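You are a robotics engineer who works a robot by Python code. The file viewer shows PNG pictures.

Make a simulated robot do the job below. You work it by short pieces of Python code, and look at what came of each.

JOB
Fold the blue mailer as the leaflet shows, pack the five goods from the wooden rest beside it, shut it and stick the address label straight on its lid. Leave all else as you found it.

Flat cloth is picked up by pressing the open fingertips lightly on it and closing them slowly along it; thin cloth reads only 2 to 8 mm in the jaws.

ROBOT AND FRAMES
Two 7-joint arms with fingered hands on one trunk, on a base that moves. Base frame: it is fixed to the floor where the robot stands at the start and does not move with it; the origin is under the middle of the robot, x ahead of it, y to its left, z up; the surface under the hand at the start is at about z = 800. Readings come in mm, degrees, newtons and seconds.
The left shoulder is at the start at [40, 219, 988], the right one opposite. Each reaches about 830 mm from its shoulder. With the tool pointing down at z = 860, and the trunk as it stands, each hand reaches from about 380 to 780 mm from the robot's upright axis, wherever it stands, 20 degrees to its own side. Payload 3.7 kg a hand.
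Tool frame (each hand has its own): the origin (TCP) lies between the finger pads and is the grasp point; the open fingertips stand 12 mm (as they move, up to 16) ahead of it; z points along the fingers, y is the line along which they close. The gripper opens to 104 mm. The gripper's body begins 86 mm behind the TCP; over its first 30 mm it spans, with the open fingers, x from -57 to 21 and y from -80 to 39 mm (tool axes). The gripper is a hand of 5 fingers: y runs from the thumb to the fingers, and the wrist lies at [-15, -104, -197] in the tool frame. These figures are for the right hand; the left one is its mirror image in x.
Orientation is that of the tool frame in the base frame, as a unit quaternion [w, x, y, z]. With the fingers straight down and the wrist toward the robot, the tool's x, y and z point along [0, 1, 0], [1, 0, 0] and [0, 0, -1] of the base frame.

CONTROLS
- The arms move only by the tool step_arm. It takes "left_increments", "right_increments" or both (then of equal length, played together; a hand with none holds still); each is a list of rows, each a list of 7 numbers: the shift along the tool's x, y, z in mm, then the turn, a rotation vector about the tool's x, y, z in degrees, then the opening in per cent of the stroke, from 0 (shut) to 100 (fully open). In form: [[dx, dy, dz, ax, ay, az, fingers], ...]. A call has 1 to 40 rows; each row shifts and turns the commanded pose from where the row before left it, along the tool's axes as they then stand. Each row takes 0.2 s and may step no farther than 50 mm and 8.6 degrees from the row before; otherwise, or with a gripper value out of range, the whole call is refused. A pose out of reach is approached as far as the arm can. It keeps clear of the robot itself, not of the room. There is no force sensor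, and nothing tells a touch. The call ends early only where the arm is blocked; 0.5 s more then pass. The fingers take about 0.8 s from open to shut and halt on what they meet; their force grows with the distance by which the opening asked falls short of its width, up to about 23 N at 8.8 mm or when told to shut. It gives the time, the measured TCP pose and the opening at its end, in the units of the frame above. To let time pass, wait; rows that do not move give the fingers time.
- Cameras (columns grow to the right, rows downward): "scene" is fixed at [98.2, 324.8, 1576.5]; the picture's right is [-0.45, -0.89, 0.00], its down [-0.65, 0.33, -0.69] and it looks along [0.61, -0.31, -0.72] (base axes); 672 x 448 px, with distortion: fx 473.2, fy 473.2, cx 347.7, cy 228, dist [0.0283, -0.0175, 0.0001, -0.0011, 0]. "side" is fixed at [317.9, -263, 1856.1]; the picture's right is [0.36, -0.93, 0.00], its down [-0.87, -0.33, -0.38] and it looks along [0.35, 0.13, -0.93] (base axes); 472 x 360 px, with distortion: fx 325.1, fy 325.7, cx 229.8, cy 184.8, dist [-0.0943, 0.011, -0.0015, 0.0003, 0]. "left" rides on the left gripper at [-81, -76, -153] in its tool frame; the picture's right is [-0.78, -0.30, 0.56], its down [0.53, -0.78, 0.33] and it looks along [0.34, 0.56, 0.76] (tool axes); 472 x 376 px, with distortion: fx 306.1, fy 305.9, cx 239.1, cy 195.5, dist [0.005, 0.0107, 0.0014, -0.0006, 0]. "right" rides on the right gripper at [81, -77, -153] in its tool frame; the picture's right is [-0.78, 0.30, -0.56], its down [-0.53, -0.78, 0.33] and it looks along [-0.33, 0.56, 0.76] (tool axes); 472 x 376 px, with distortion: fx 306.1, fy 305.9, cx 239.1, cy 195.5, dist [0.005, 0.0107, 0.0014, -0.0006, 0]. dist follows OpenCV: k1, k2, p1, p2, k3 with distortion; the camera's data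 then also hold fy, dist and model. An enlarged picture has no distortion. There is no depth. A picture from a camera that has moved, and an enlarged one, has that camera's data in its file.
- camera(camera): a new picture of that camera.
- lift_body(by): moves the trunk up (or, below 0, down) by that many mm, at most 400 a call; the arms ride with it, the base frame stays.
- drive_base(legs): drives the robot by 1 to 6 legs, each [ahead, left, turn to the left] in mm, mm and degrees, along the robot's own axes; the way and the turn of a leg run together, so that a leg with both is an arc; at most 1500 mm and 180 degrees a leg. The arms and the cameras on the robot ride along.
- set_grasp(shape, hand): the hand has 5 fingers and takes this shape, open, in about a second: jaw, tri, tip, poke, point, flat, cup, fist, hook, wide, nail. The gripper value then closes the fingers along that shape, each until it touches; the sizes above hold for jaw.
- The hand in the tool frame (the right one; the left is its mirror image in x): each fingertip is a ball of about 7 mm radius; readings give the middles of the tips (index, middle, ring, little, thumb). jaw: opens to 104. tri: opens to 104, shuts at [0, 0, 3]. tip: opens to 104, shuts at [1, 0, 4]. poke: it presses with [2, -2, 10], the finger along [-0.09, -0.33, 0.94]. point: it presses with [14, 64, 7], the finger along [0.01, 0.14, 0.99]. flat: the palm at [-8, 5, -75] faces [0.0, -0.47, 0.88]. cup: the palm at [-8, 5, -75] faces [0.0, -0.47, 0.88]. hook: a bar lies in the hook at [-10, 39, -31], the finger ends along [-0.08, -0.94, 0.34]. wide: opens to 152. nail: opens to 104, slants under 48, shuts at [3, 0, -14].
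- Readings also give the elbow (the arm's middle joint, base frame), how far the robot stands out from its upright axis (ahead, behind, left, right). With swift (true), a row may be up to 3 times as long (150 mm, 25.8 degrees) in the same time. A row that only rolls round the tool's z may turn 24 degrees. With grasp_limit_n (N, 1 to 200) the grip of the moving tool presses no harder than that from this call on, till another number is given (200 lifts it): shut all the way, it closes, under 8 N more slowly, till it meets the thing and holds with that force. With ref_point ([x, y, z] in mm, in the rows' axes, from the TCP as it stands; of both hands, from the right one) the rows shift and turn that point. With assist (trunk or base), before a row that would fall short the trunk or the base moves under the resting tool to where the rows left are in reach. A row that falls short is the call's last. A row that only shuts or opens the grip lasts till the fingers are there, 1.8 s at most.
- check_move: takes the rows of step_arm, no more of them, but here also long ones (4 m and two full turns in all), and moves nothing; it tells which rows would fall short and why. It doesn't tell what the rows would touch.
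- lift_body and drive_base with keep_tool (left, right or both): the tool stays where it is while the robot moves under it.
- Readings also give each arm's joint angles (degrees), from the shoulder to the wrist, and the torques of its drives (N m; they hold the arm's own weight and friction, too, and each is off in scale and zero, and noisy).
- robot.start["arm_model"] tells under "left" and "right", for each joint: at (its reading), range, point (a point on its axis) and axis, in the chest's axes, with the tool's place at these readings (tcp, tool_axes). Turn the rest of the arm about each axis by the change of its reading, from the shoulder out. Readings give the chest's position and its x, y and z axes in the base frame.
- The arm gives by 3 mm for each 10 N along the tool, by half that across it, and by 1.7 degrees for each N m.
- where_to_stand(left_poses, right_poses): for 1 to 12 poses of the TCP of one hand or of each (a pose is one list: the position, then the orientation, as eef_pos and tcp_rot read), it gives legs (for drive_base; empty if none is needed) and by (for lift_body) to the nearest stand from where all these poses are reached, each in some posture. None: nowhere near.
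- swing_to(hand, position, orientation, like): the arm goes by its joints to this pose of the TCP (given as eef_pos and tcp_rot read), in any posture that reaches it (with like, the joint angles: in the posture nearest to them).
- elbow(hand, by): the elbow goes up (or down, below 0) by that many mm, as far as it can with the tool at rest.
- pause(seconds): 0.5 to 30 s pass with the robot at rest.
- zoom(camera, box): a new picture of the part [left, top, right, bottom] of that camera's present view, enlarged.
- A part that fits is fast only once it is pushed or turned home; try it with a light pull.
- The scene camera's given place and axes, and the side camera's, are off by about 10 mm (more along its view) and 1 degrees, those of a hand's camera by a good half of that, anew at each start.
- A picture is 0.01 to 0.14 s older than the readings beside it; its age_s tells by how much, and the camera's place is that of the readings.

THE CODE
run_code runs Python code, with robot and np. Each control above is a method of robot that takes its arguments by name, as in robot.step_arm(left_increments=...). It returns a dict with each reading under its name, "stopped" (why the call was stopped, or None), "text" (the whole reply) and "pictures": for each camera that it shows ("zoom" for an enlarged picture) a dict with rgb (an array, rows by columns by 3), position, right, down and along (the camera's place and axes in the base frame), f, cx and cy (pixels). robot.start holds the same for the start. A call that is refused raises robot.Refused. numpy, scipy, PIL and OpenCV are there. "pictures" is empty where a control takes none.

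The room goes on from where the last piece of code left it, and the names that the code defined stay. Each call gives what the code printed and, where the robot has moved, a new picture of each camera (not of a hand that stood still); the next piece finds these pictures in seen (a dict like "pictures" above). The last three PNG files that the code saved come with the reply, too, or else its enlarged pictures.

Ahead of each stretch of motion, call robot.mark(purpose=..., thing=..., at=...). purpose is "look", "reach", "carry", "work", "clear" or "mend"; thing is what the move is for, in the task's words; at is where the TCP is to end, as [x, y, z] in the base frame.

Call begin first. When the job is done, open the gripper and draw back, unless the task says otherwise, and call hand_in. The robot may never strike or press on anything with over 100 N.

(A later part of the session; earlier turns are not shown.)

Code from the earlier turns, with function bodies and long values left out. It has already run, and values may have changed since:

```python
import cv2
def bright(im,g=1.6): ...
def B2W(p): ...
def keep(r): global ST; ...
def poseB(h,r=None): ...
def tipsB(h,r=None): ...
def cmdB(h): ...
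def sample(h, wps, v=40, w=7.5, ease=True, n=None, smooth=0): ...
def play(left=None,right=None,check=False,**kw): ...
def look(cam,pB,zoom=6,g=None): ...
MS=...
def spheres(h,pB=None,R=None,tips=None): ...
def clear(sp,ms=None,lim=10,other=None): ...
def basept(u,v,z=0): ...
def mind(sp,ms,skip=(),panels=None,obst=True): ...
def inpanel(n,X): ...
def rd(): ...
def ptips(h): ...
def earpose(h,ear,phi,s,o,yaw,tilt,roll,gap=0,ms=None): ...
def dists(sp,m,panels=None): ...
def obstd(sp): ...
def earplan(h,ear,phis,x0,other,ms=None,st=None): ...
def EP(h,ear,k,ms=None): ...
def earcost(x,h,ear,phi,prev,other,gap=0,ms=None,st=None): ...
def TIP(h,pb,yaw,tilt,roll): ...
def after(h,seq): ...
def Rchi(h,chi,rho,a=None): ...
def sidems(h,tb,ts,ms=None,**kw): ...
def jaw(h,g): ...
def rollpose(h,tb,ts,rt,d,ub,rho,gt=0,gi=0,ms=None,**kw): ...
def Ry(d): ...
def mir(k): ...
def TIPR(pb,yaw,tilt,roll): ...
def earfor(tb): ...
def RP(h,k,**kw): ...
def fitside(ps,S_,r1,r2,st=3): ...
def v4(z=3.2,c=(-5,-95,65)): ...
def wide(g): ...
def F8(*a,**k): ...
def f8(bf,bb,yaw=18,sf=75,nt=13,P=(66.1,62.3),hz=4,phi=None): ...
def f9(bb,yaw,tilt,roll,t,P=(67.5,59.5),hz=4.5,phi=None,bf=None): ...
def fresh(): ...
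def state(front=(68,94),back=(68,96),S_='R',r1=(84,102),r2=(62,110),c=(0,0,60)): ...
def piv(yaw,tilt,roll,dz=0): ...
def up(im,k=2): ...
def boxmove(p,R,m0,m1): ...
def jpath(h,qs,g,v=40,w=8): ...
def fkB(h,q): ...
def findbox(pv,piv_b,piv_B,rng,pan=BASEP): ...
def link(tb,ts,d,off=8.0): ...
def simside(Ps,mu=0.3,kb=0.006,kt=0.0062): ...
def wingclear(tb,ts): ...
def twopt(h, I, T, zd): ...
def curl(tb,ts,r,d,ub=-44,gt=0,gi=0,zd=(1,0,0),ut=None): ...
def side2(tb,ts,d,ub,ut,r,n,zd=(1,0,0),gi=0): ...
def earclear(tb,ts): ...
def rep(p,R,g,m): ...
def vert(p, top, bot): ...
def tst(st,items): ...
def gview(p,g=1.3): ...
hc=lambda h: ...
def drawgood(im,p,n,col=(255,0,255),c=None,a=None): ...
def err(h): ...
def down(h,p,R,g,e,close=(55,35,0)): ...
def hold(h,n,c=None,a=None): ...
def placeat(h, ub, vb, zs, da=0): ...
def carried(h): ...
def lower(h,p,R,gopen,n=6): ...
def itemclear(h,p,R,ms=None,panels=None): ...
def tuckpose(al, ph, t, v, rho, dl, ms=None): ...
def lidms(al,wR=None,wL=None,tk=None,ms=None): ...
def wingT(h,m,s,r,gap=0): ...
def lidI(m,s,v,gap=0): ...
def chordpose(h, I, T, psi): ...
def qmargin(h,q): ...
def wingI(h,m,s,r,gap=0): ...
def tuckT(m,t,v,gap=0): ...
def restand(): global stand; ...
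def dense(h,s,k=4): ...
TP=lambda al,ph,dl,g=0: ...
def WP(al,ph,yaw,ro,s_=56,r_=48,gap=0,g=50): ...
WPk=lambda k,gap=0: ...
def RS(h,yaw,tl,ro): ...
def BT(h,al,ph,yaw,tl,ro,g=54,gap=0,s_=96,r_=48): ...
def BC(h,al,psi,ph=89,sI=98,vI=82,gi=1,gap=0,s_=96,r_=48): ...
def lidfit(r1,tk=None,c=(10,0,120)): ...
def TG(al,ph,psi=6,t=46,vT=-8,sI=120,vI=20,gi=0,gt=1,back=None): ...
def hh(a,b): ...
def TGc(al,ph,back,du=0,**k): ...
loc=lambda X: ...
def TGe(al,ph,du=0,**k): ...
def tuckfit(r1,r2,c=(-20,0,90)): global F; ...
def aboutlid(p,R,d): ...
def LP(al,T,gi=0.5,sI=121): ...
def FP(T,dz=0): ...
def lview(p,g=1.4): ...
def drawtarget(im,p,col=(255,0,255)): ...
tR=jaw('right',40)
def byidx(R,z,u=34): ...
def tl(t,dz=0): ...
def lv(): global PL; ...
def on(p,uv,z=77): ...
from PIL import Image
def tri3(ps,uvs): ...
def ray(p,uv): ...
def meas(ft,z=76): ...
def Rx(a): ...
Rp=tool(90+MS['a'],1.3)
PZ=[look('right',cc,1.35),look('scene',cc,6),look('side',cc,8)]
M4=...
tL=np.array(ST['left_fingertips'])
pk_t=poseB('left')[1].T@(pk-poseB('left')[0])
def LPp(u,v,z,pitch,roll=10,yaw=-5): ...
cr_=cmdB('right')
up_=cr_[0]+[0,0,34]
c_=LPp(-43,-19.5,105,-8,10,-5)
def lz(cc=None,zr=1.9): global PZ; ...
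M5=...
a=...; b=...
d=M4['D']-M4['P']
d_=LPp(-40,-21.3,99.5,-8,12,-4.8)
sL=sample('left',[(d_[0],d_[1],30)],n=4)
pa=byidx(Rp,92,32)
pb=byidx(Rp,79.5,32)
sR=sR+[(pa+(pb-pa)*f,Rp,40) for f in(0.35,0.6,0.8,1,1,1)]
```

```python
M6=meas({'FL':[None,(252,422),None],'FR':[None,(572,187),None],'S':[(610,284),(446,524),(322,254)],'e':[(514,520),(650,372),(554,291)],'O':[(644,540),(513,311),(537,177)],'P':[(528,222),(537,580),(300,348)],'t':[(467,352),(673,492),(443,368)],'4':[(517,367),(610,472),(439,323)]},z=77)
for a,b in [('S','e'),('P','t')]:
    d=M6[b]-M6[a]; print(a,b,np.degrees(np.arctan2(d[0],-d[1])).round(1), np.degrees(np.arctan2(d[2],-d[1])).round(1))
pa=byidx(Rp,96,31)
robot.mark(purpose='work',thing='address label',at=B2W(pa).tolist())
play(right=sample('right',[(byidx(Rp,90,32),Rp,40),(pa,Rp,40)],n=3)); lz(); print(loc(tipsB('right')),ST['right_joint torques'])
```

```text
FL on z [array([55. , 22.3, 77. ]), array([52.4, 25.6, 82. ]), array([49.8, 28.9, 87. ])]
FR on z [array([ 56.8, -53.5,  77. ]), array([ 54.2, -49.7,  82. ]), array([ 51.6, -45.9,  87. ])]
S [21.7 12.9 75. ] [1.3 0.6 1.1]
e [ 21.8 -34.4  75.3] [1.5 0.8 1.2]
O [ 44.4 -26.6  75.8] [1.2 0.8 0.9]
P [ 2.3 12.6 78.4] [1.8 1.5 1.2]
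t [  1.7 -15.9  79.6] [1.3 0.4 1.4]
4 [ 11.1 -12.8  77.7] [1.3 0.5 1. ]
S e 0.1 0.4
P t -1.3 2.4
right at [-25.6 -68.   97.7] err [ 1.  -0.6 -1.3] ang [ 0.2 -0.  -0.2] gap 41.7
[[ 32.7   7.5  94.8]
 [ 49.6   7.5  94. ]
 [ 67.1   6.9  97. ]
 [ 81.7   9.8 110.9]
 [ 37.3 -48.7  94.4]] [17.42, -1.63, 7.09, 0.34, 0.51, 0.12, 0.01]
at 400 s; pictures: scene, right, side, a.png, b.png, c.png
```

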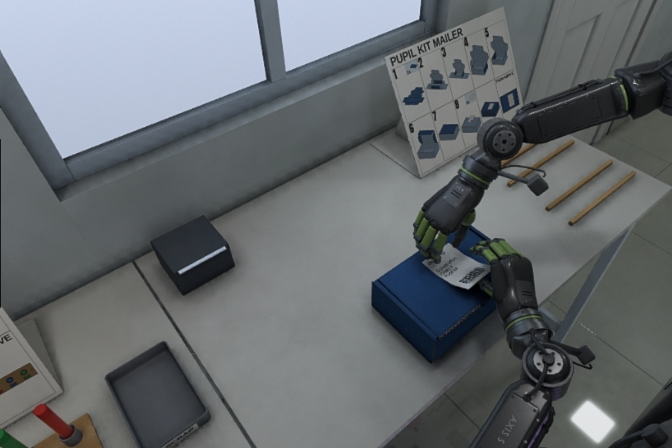

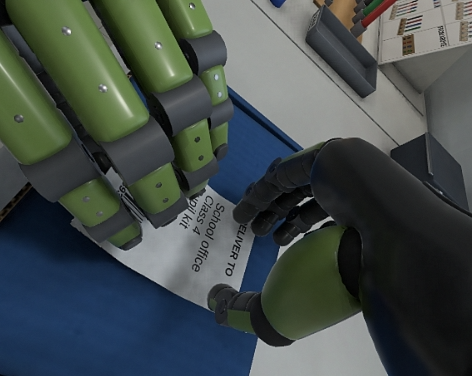

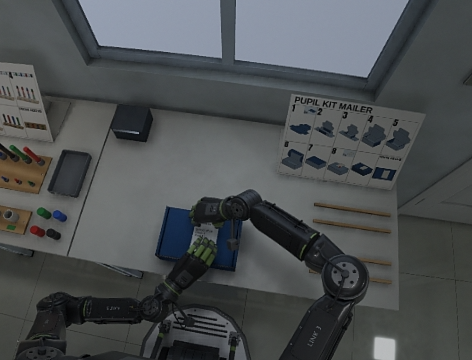

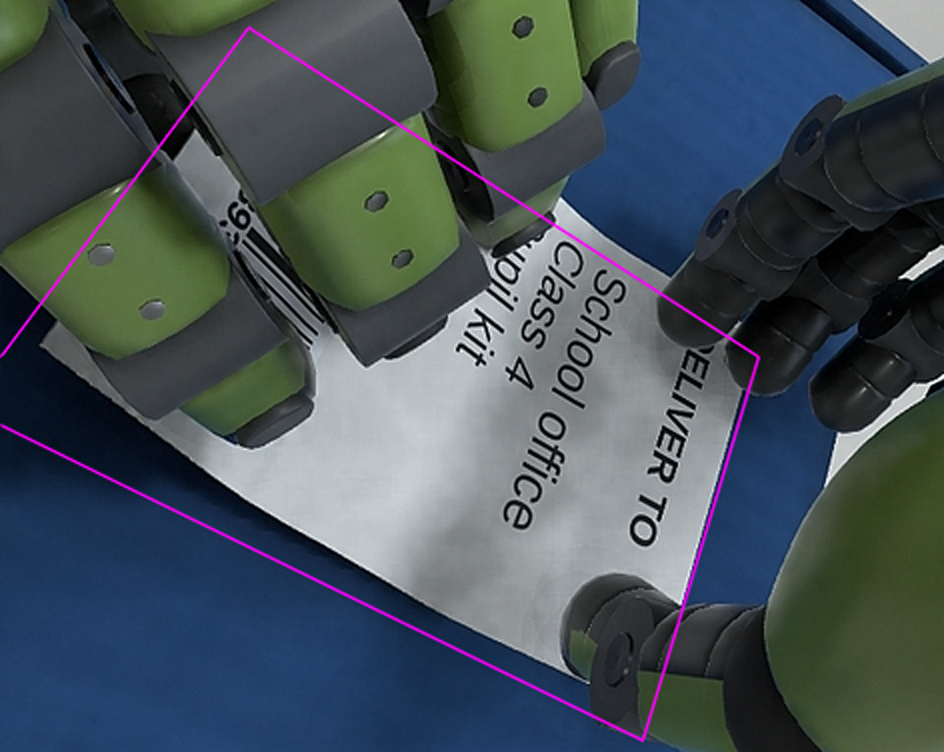

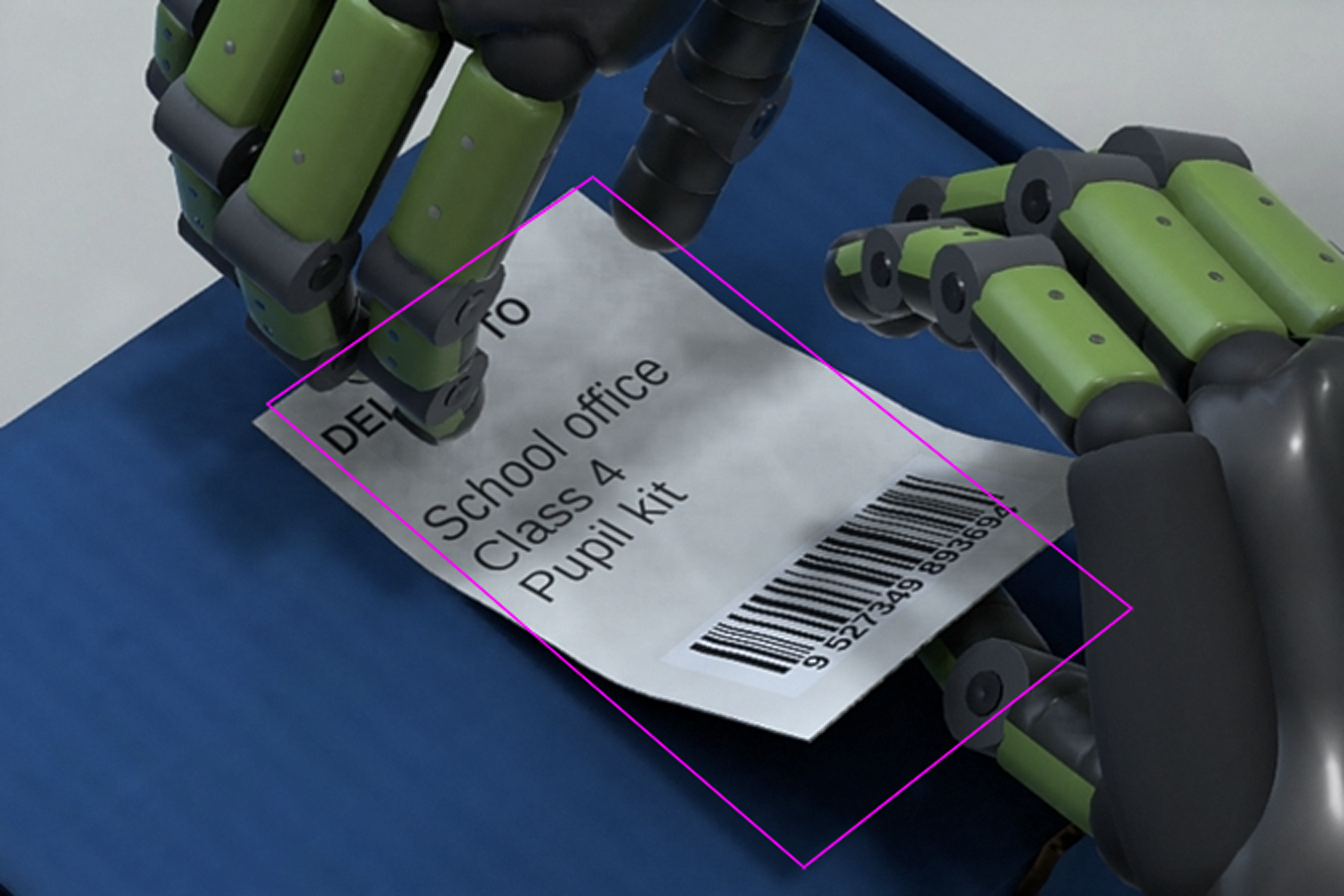

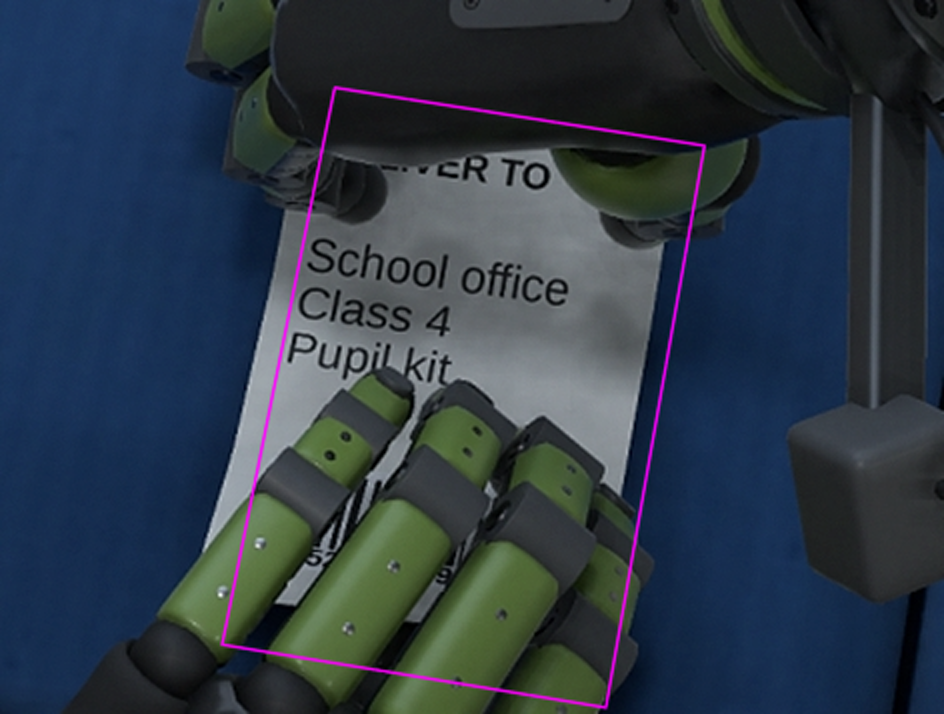

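```python
def PRS(u,z,v=11.5,R=None):
    R=Rp if R is None else R
    return basept(u,v,z)-R@tR[0]-np.array([1,0,0])
pa=PRS(17,93); pb=PRS(15,78)
print(clear(spheres('right',pb,Rp),lim=0,other=spheres('left')))
sR=[(PRS(25,96,10),Rp,40),(pa,Rp,40)]+[(PRS(15,z),Rp,40) for z in(87,82,79,78,78)]
robot.mark(purpose='work',thing='address label',at=B2W(pb).tolist())
play(right=sR); print(loc(tipsB('right')),ST['right_joint torques'],ST['left_joint torques'])
cl2=cmdB('left'); w1=cl2[0]+[-11,1,2]
robot.mark(purpose='clear',thing='address label',at=B2W(w1).tolist())
play(left=sample('left',[(w1,cl2[1],30)],n=3)); lz(); print(loc(tipsB('left')),ST['left_joint torques'])
```

```text
{'lid:i3': -4.7, 'lid:m3': -6.1, 'lid:r3': -3.6, 'lid:t3': -6.6}
right at [-43.2 -63.6  90.1] err [ 0.8 -0.3  8.7] ang [-0.3 -0.1 -0.2] gap 42.0
[[ 15.   11.9  87. ]
 [ 31.9  11.9  86.1]
 [ 49.5  11.3  89.2]
 [ 64.1  14.3 103.1]
 [ 19.7 -45.6  86.5]] [11.22, -2.03, 0.75, 0.81, -0.63, -0.18, -0.13] [7.09, -0.66, 1.81, 4.95, -0.6, -0.12, 0.13]
left at [-116.   -81.2  115.4] err [-0.9 -0.7 -0.4] ang [ 0.1 -0.1 -0.1] gap 31.8
[[-43.2 -52.7 127.6]
 [-35.7 -39.5 134.6]
 [-31.  -25.3 144.3]
 [-33.9 -13.2 157.4]
 [-56.9 -20.2  96.2]] [6.26, -0.23, 1.62, 4.65, -0.7, 0.01, 0.23]
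at 403 s; pictures: scene, right, left, side, a.png, b.png, c.png
```

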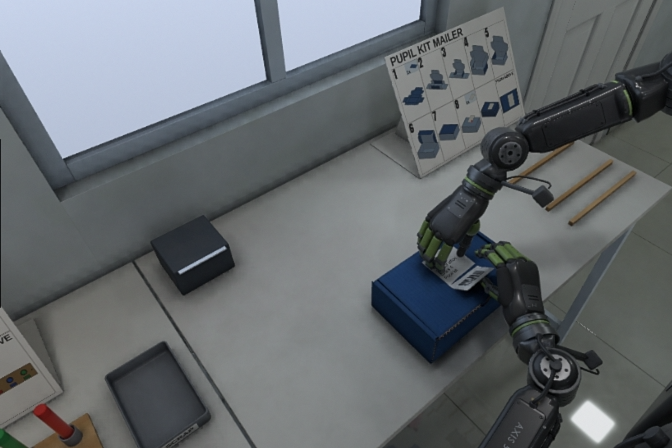

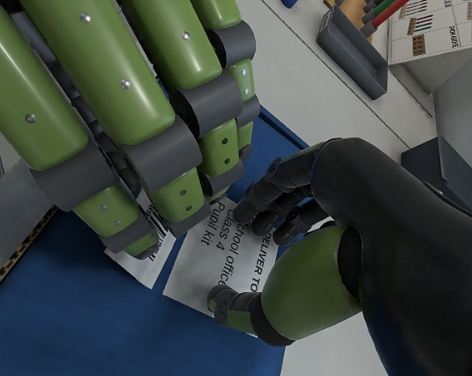

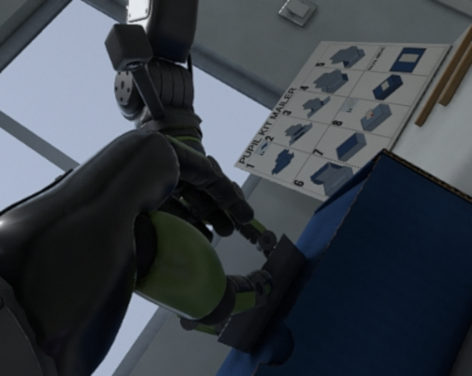

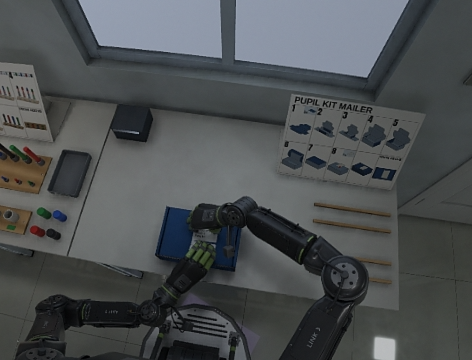

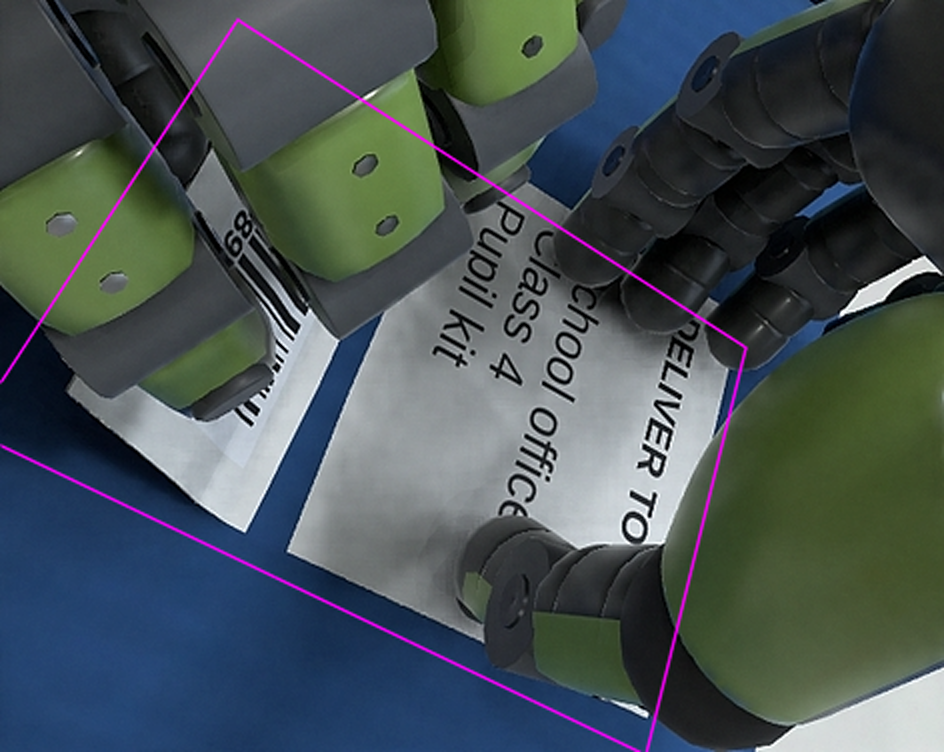

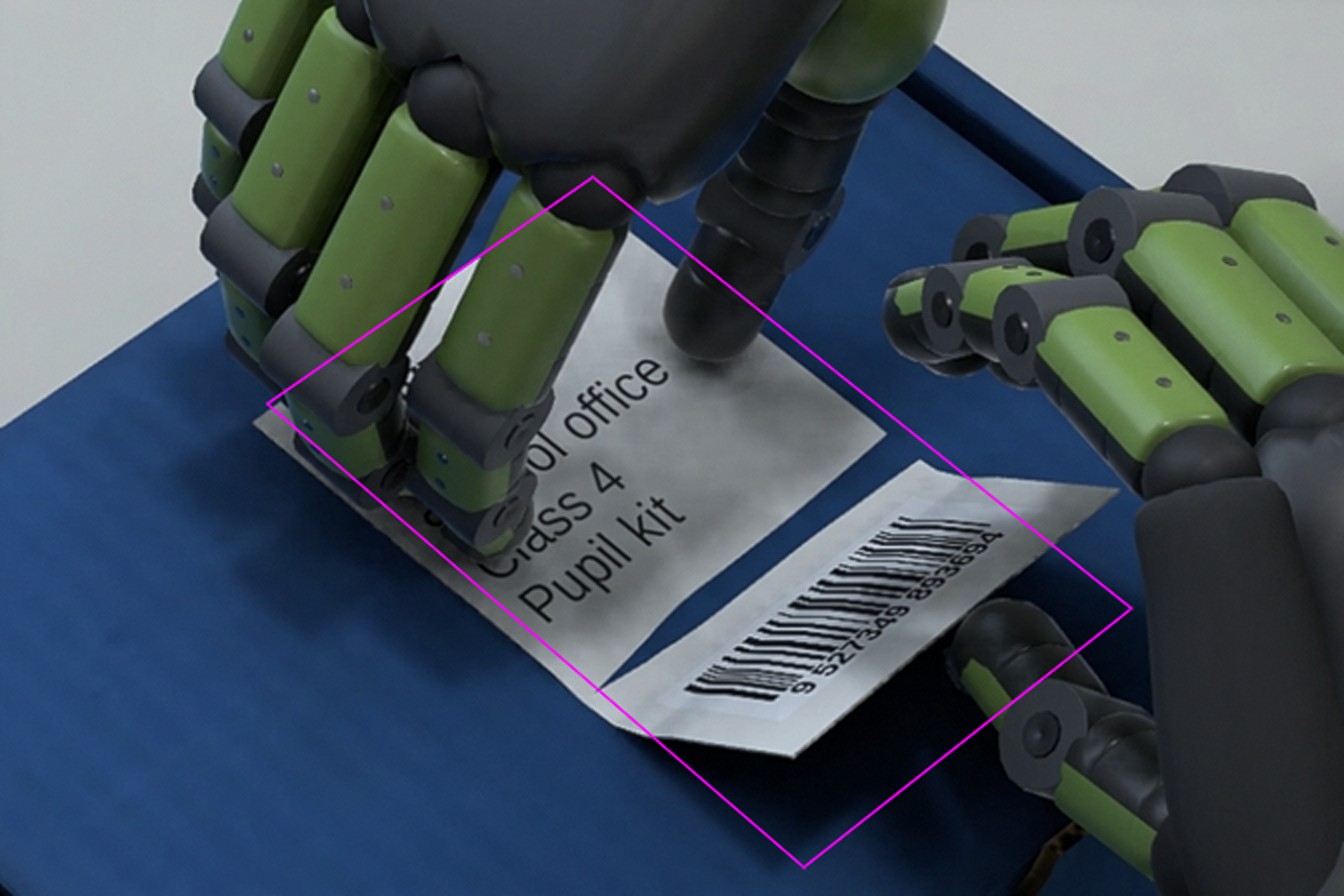

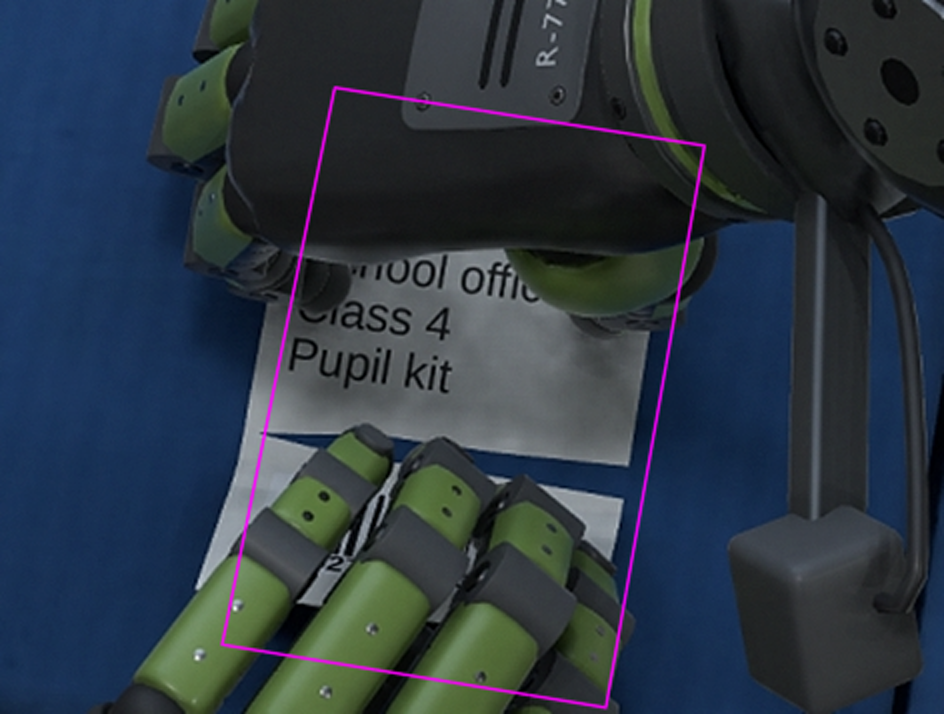

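```python
M7=meas({'bRf':[(287,551),(885,433),(628,465)],'bRn':[(246,532),(920,460),(623,499)],'bL':[None,(597,692),(260,433)],'NR':[(67,390),(1119,490),None],'NL':[None,(795,757),(196,586)],'t':[(447,355),(670,512),(443,380)],'P':[(510,220),(538,603),(302,355)],'FL':[None,(253,423),None]},z=77)
th=tipsB('left')[4]
PZ2=[look('left',th+[10,0,0],2.6),look('scene',th+[20,0,0],11)]
for p,n in zip(PZ2,['a.png','b.png']):
    im=bright(p['rgb'],2.2 if n=='a.png' else 1.7)
    im=cv2.resize(np.ascontiguousarray(im),None,fx=2,fy=2,interpolation=cv2.INTER_CUBIC)
    Image.fromarray(im).save(n)
```

```text
bRf [-10.2 -54.   75.4] [1.1 0.4 0.6]
bRn [-17.  -54.2  75.2] [0.9 0.2 0.7]
bL [-15.1  18.5  75.2] [0.3 0.3]
NR [-50.3 -54.7  99.2] [0.5 0.5]
NL [-51.   20.9  99.2] [0.7 0.7]
t [  0.6 -15.3  76. ] [0.9 0.4 0.7]
P [ 1.5 13.3 75.7] [0.5 0.3 0.2]
FL on z [array([54.8, 22.3, 77. ]), array([52.2, 25.6, 82. ]), array([49.6, 28.9, 87. ])]
at 403 s; pictures: a.png, b.png
```

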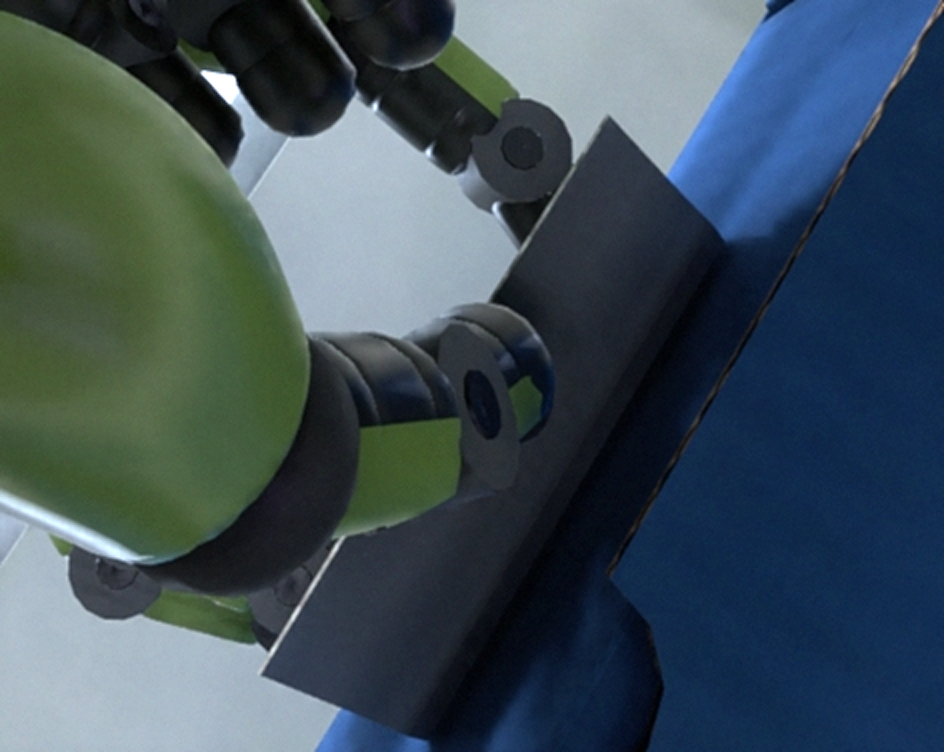

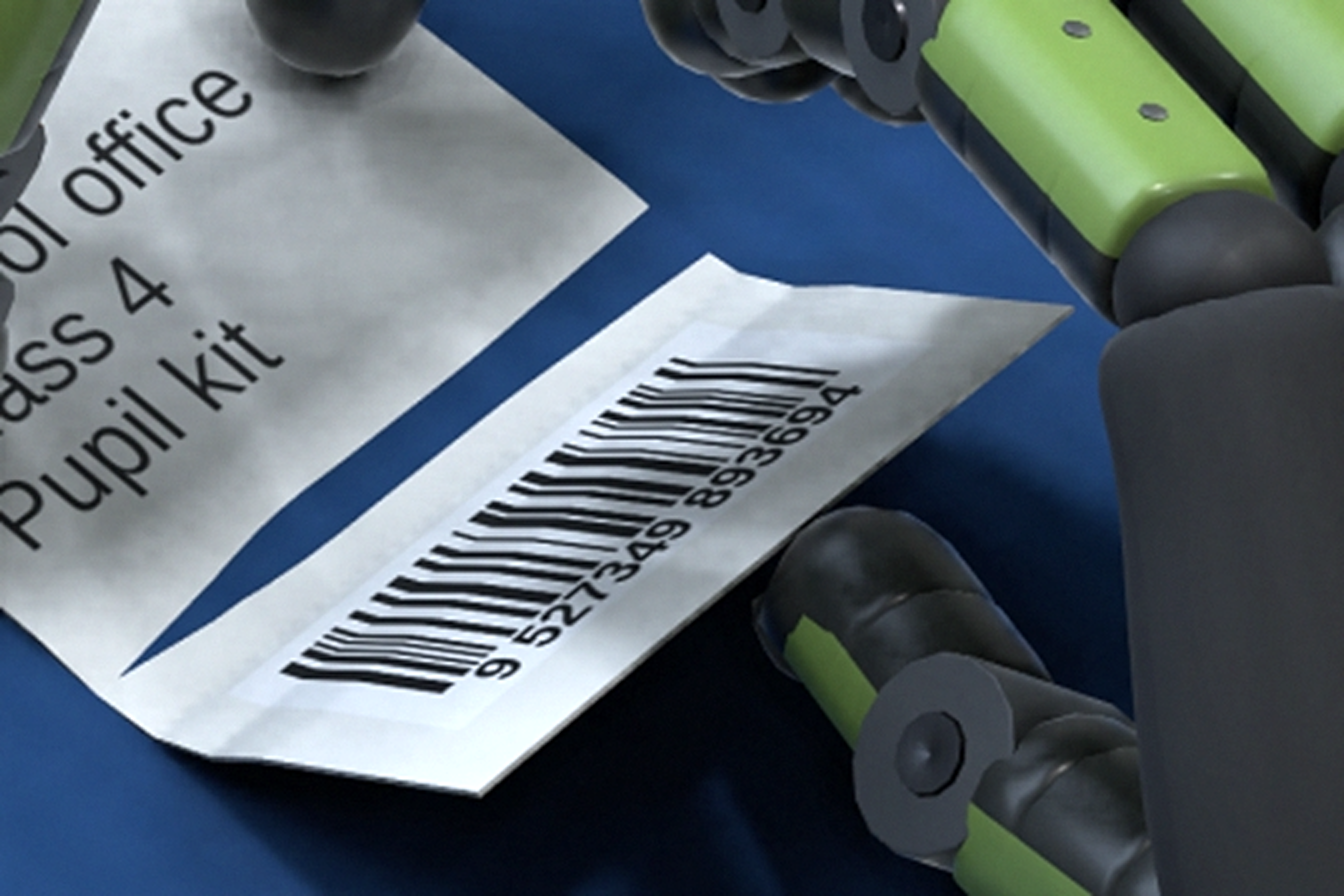

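```python
cl2=cmdB('left'); w1=cl2[0]+[-22,2,1]; w2=cl2[0]+[-60,25,12]; w3=cl2[0]+[-85,100,45]
Rend=Rx(np.radians(-22))@cl2[1]
sL=sample('left',[(w1,cl2[1],30),(w2,Rx(np.radians(-6))@cl2[1],40),(w3,Rend,60)],v=16,w=5,smooth=1)
for s in sL:
    tp=jaw('left',s[2]); print(loc(s[0]),round(s[2]),mind(spheres('left',s[0],s[1],tp),MS))
play(left=sL,check=True)
```

```text
[-60.5 -32.5 116.3] 30 (9.22924590235434, 'front:t2')
[-73.1 -29.5 117.8] 30 (12.599823489469014, 'front:t3')
[-86.5 -23.2 120.7] 34 (16.56004670219398, 'front:t3')
[-99.1 -15.4 124.5] 37 (26.940347738075886, 'front:t3')
[-109.4   -6.   128.8] 40 (35.94805341647782, 'front:t3')
[-115.8    6.1  134.2] 44 (43.35412590899839, 'front:t3')
[-120.3   19.5  140.1] 47 (49.740941587946594, 'front:t3')
[-124.8   33.   146.1] 51 (56.15484474250677, 'front:t3')
[-129.3   46.4  152. ] 55 (62.539784377199624, 'front:t3')
[-133.2   58.2  157.1] 58 (68.02779560837213, 'front:t3')
[-136.    66.6  160.8] 60 (72.19853666888184, 'front:t3')
every row is in reach
left fingertips at the last pose, as now bent (base frame): [[362.0, -67.0, 982.0], [366.0, -50.0, 983.0], [367.0, -33.0, 986.0], [361.0, -18.0, 994.0], [344.0, -51.0, 940.0]]
at 403 s; pictures: scene, side
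```

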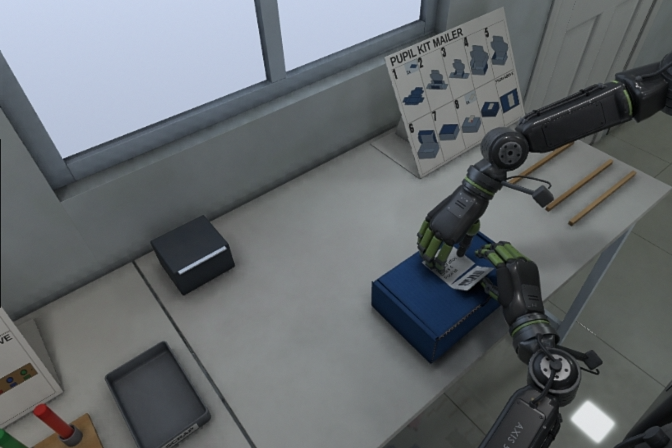

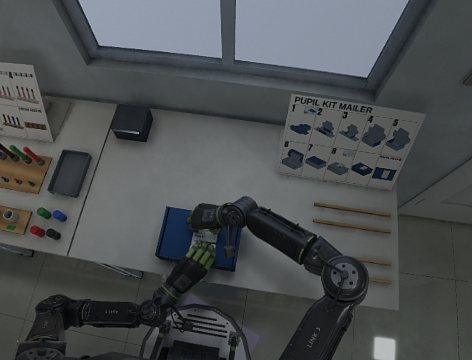

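```python
robot.mark(purpose='clear',thing='address label',at=B2W(w1).tolist())
play(left=sample('left',[(w1,cl2[1],30)],n=4)); lz(basept(-10,-18,80),1.6)
```

```text
left at [-138.   -78.3  116.4] err [-0.8  0.2 -0.4] ang [ 0.2 -0.2 -0.1] gap 31.8
at 405 s; pictures: scene, left, side, a.png, b.png, c.png
```

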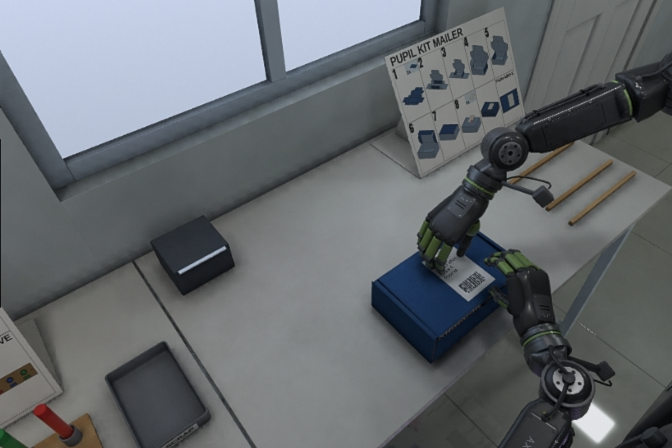

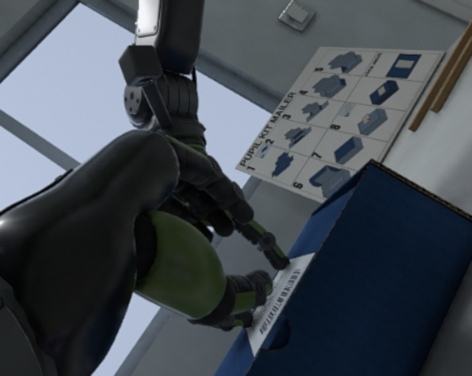

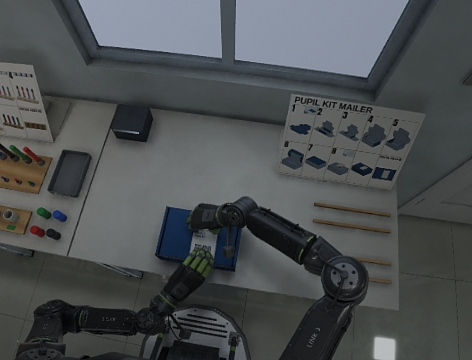

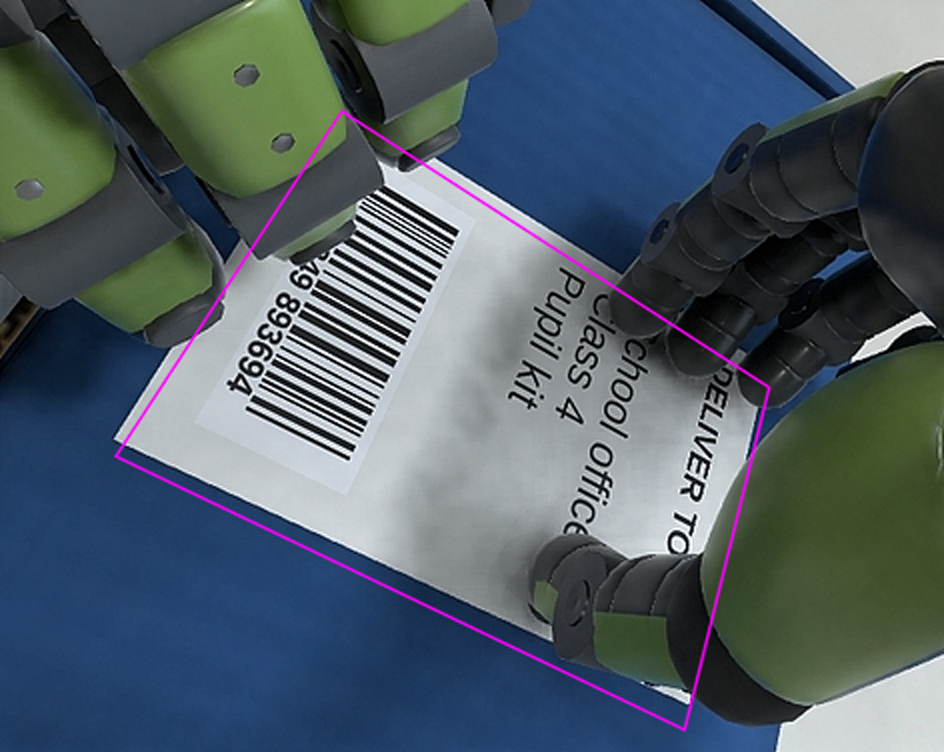

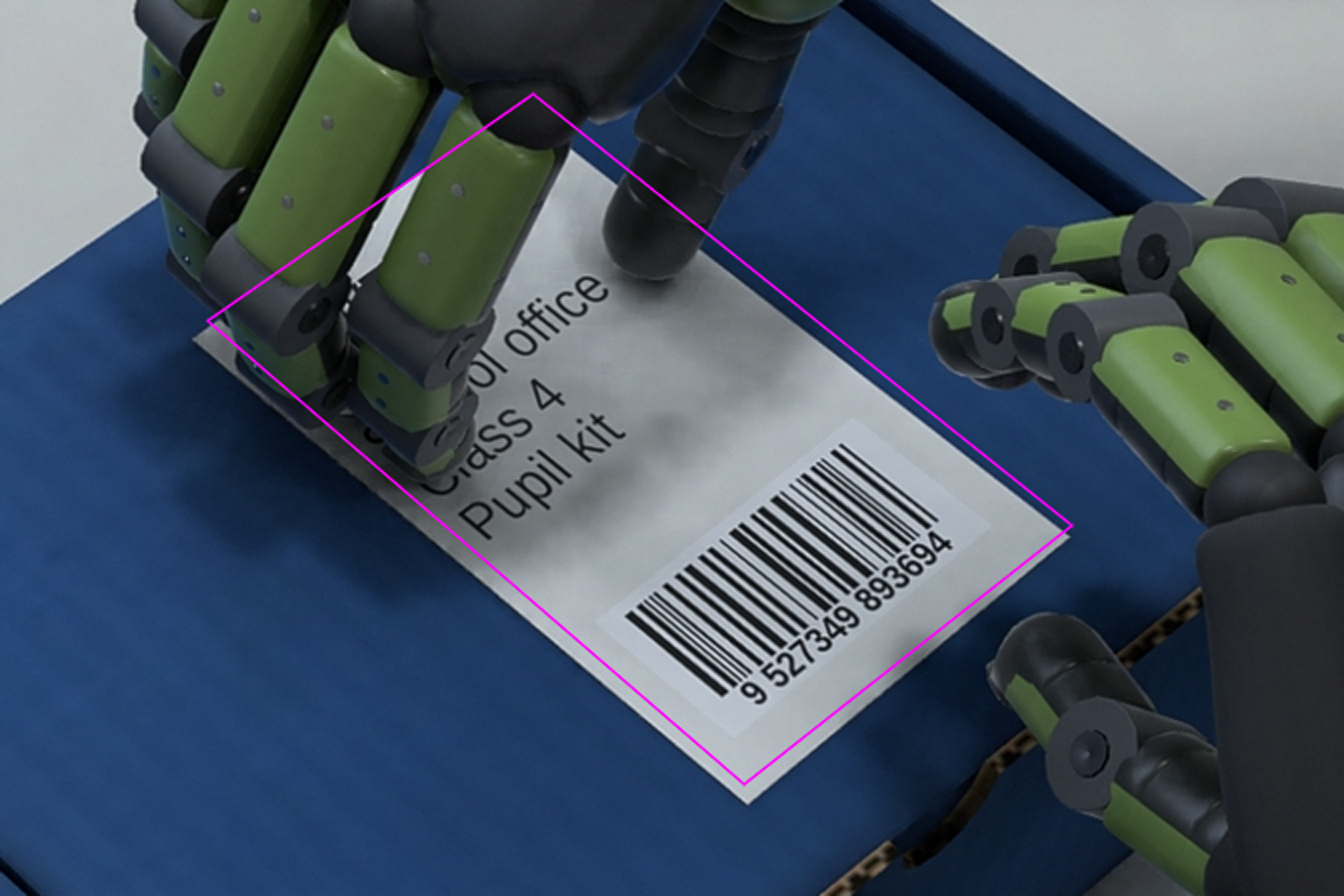

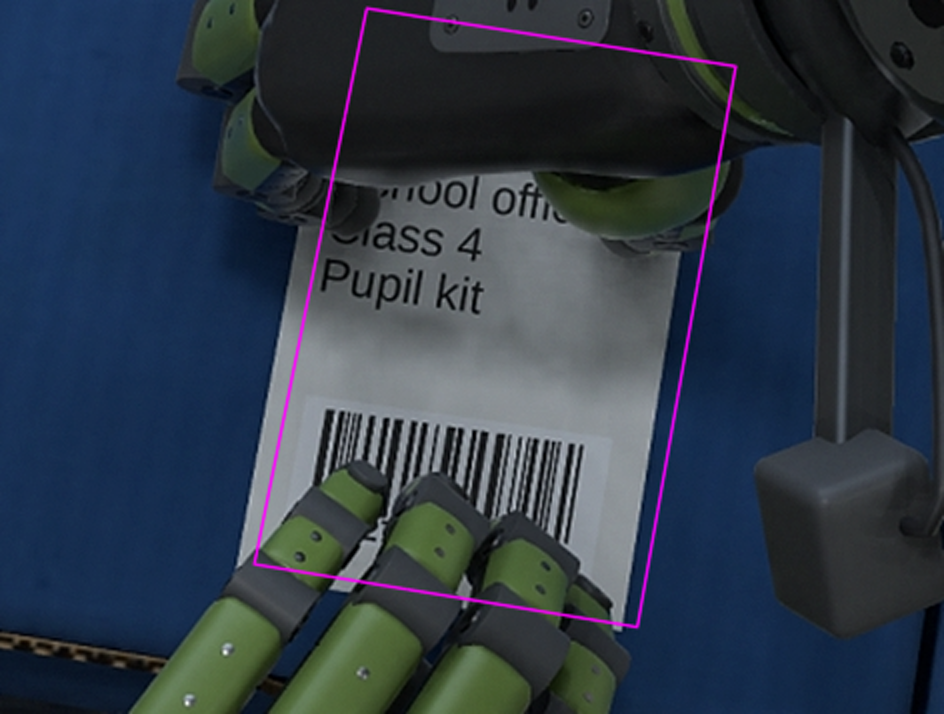

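```python
def DAB(u,z,g,vc=-17):
    tp=jaw('right',g); mid=(tp[0]+tp[4])/2
    p=basept(u,vc,z)-Rp@np.array([tp[0][0],mid[1],mid[2]])-np.array([0.5,0,0]); return (p,Rp,g)
def zc(u): return 86.8+(u-17)*0.03
def dabs(seq,u0,g0):
    out=[]
    for u,g in seq:
        out+=[DAB(u0,zc(u0)+2,g0),DAB(u0*0.7+u*0.3,zc(u0)+8,g0*0.7+g*0.3),DAB(u0*0.15+u*0.85,zc(u)+7,g),DAB(u,zc(u)+1,g),DAB(u,zc(u)-6,g),DAB(u,zc(u)-8.5,g),DAB(u,zc(u)-8.5,g)]
        u0,g0=u,g
    return out
print(loc(DAB(15,78,40)[0]),loc(cmdB('right')[0]))
sR=dabs([(-9,40),(-31,42),(-52,44)],15,40)
w3=cl2[0]+[-70,135,50]
sL=sample('left',[(w2,Rx(np.radians(-6))@cl2[1],40),(w3,Rend,70)],v=24,w=6,smooth=1); print(len(sL),len(sR))
sR=[(cmdB('right')[0],Rp,40)]*1+sR
for i,s in enumerate(sR):
    l=sL[min(i,len(sL)-1)]
    o=clear(spheres('right',s[0],s[1],jaw('right',s[2])),lim=20,other=spheres('left',l[0],l[1],jaw('left',l[2])))
    print(i,loc(s[0]+jaw('right',s[2])@Rp.T)[[0,4]].round(0).tolist(),{k:v for k,v in o.items() if 'HAND' in k or v<3 and 'lid' not in k},mind(spheres('left',l[0],l[1],jaw('left',l[2])),MS))
play(left=sL,right=sR,check=True)
```

```text
[ 20.7 -16.8  81.3] [ 20.2 -16.2  81.4]
8 21
0 [[14.0, 11.0, 78.0], [20.0, -44.0, 78.0]] {} (16.074871503035702, 'front:t3')
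1 [[14.0, 11.0, 89.0], [21.0, -45.0, 89.0]] {} (28.32715559361261, 'front:t3')
2 [[7.0, 11.0, 95.0], [13.0, -45.0, 95.0]] {} (37.69241682826103, 'front:t3')
3 [[-6.0, 11.0, 93.0], [0.0, -45.0, 93.0]] {} (44.256507875774794, 'front:t3')
4 [[-10.0, 11.0, 87.0], [-3.0, -45.0, 87.0]] {} (49.40139677762122, 'front:t3')
5 [[-10.0, 11.0, 80.0], [-3.0, -45.0, 80.0]] {} (54.50424929269005, 'front:t3')
6 [[-10.0, 11.0, 77.0], [-3.0, -45.0, 78.0]] {} (58.8514429372038, 'front:t3')
7 [[-10.0, 11.0, 77.0], [-3.0, -45.0, 78.0]] {} (62.25539255094105, 'front:t3')
8 [[-10.0, 11.0, 88.0], [-3.0, -45.0, 88.0]] {} (62.25539255094105, 'front:t3')
9 [[-16.0, 11.0, 94.0], [-10.0, -45.0, 94.0]] {} (62.25539255094105, 'front:t3')
10 [[-28.0, 12.0, 92.0], [-22.0, -46.0, 92.0]] {} (62.25539255094105, 'front:t3')
11 [[-31.0, 12.0, 86.0], [-25.0, -46.0, 86.0]] {} (62.25539255094105, 'front:t3')
12 [[-31.0, 12.0, 79.0], [-25.0, -46.0, 79.0]] {} (62.25539255094105, 'front:t3')
13 [[-31.0, 12.0, 77.0], [-25.0, -46.0, 77.0]] {} (62.25539255094105, 'front:t3')
14 [[-31.0, 12.0, 77.0], [-25.0, -46.0, 77.0]] {} (62.25539255094105, 'front:t3')
15 [[-31.0, 12.0, 87.0], [-25.0, -46.0, 87.0]] {} (62.25539255094105, 'front:t3')
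16 [[-38.0, 12.0, 93.0], [-32.0, -46.0, 93.0]] {} (62.25539255094105, 'front:t3')
17 [[-49.0, 13.0, 92.0], [-43.0, -47.0, 92.0]] {} (62.25539255094105, 'front:t3')
18 [[-52.0, 13.0, 86.0], [-46.0, -47.0, 86.0]] {} (62.25539255094105, 'front:t3')
19 [[-52.0, 13.0, 79.0], [-46.0, -47.0, 79.0]] {} (62.25539255094105, 'front:t3')
20 [[-52.0, 13.0, 76.0], [-46.0, -47.0, 76.0]] {} (62.25539255094105, 'front:t3')
21 [[-52.0, 13.0, 76.0], [-46.0, -47.0, 76.0]] {} (62.25539255094105, 'front:t3')
every row is in reach
left fingertips at the last pose, as now bent (base frame): [[370.0, -29.0, 987.0], [374.0, -13.0, 988.0], [375.0, 4.0, 991.0], [369.0, 20.0, 999.0], [352.0, -14.0, 945.0]]
right fingertips at the last pose, as now bent (base frame): [[446.0, -94.0, 878.0], [463.0, -90.0, 878.0], [479.0, -87.0, 881.0], [494.0, -82.0, 894.0], [463.0, -149.0, 878.0]]
at 405 s; pictures: scene, side
```

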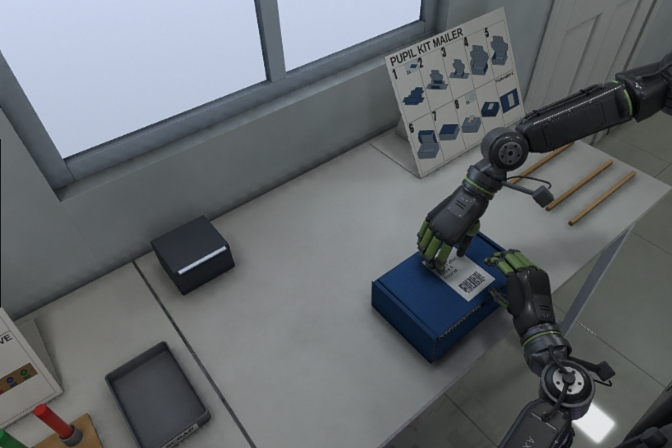

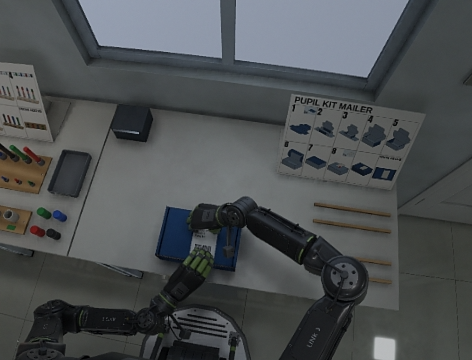

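```python
sR=[(cmdB('right')[0],Rp,40)]+dabs([(-9,40),(-31,40),(-52,40)],15,40)
robot.mark(purpose='work',thing='address label',at=B2W(sR[-1][0]).tolist())
play(left=sL,right=sR); lz(basept(-10,-18,80),1.4); print(loc(tipsB('right')),ST['right_joint torques'])
```

```text
left at [-187.2   54.4  165.4] err [-2.  -0.1 -0.4] ang [0.2 0.  0.1] gap 72.7
right at [-111.   -62.5   87.4] err [-0.4  1.4  7.9] ang [-0.4 -0.3 -0.2] gap 42.3
[[-52.8  13.   84.2]
 [-34.7  12.8  83.7]
 [-18.3  12.4  86.5]
 [ -3.7  15.5 100.5]
 [-46.7 -45.2  83.5]] [9.32, -3.13, 0.09, 0.8, -0.43, -0.47, -0.1]
at 409 s; pictures: scene, right, left, side, a.png, b.png, c.png
```

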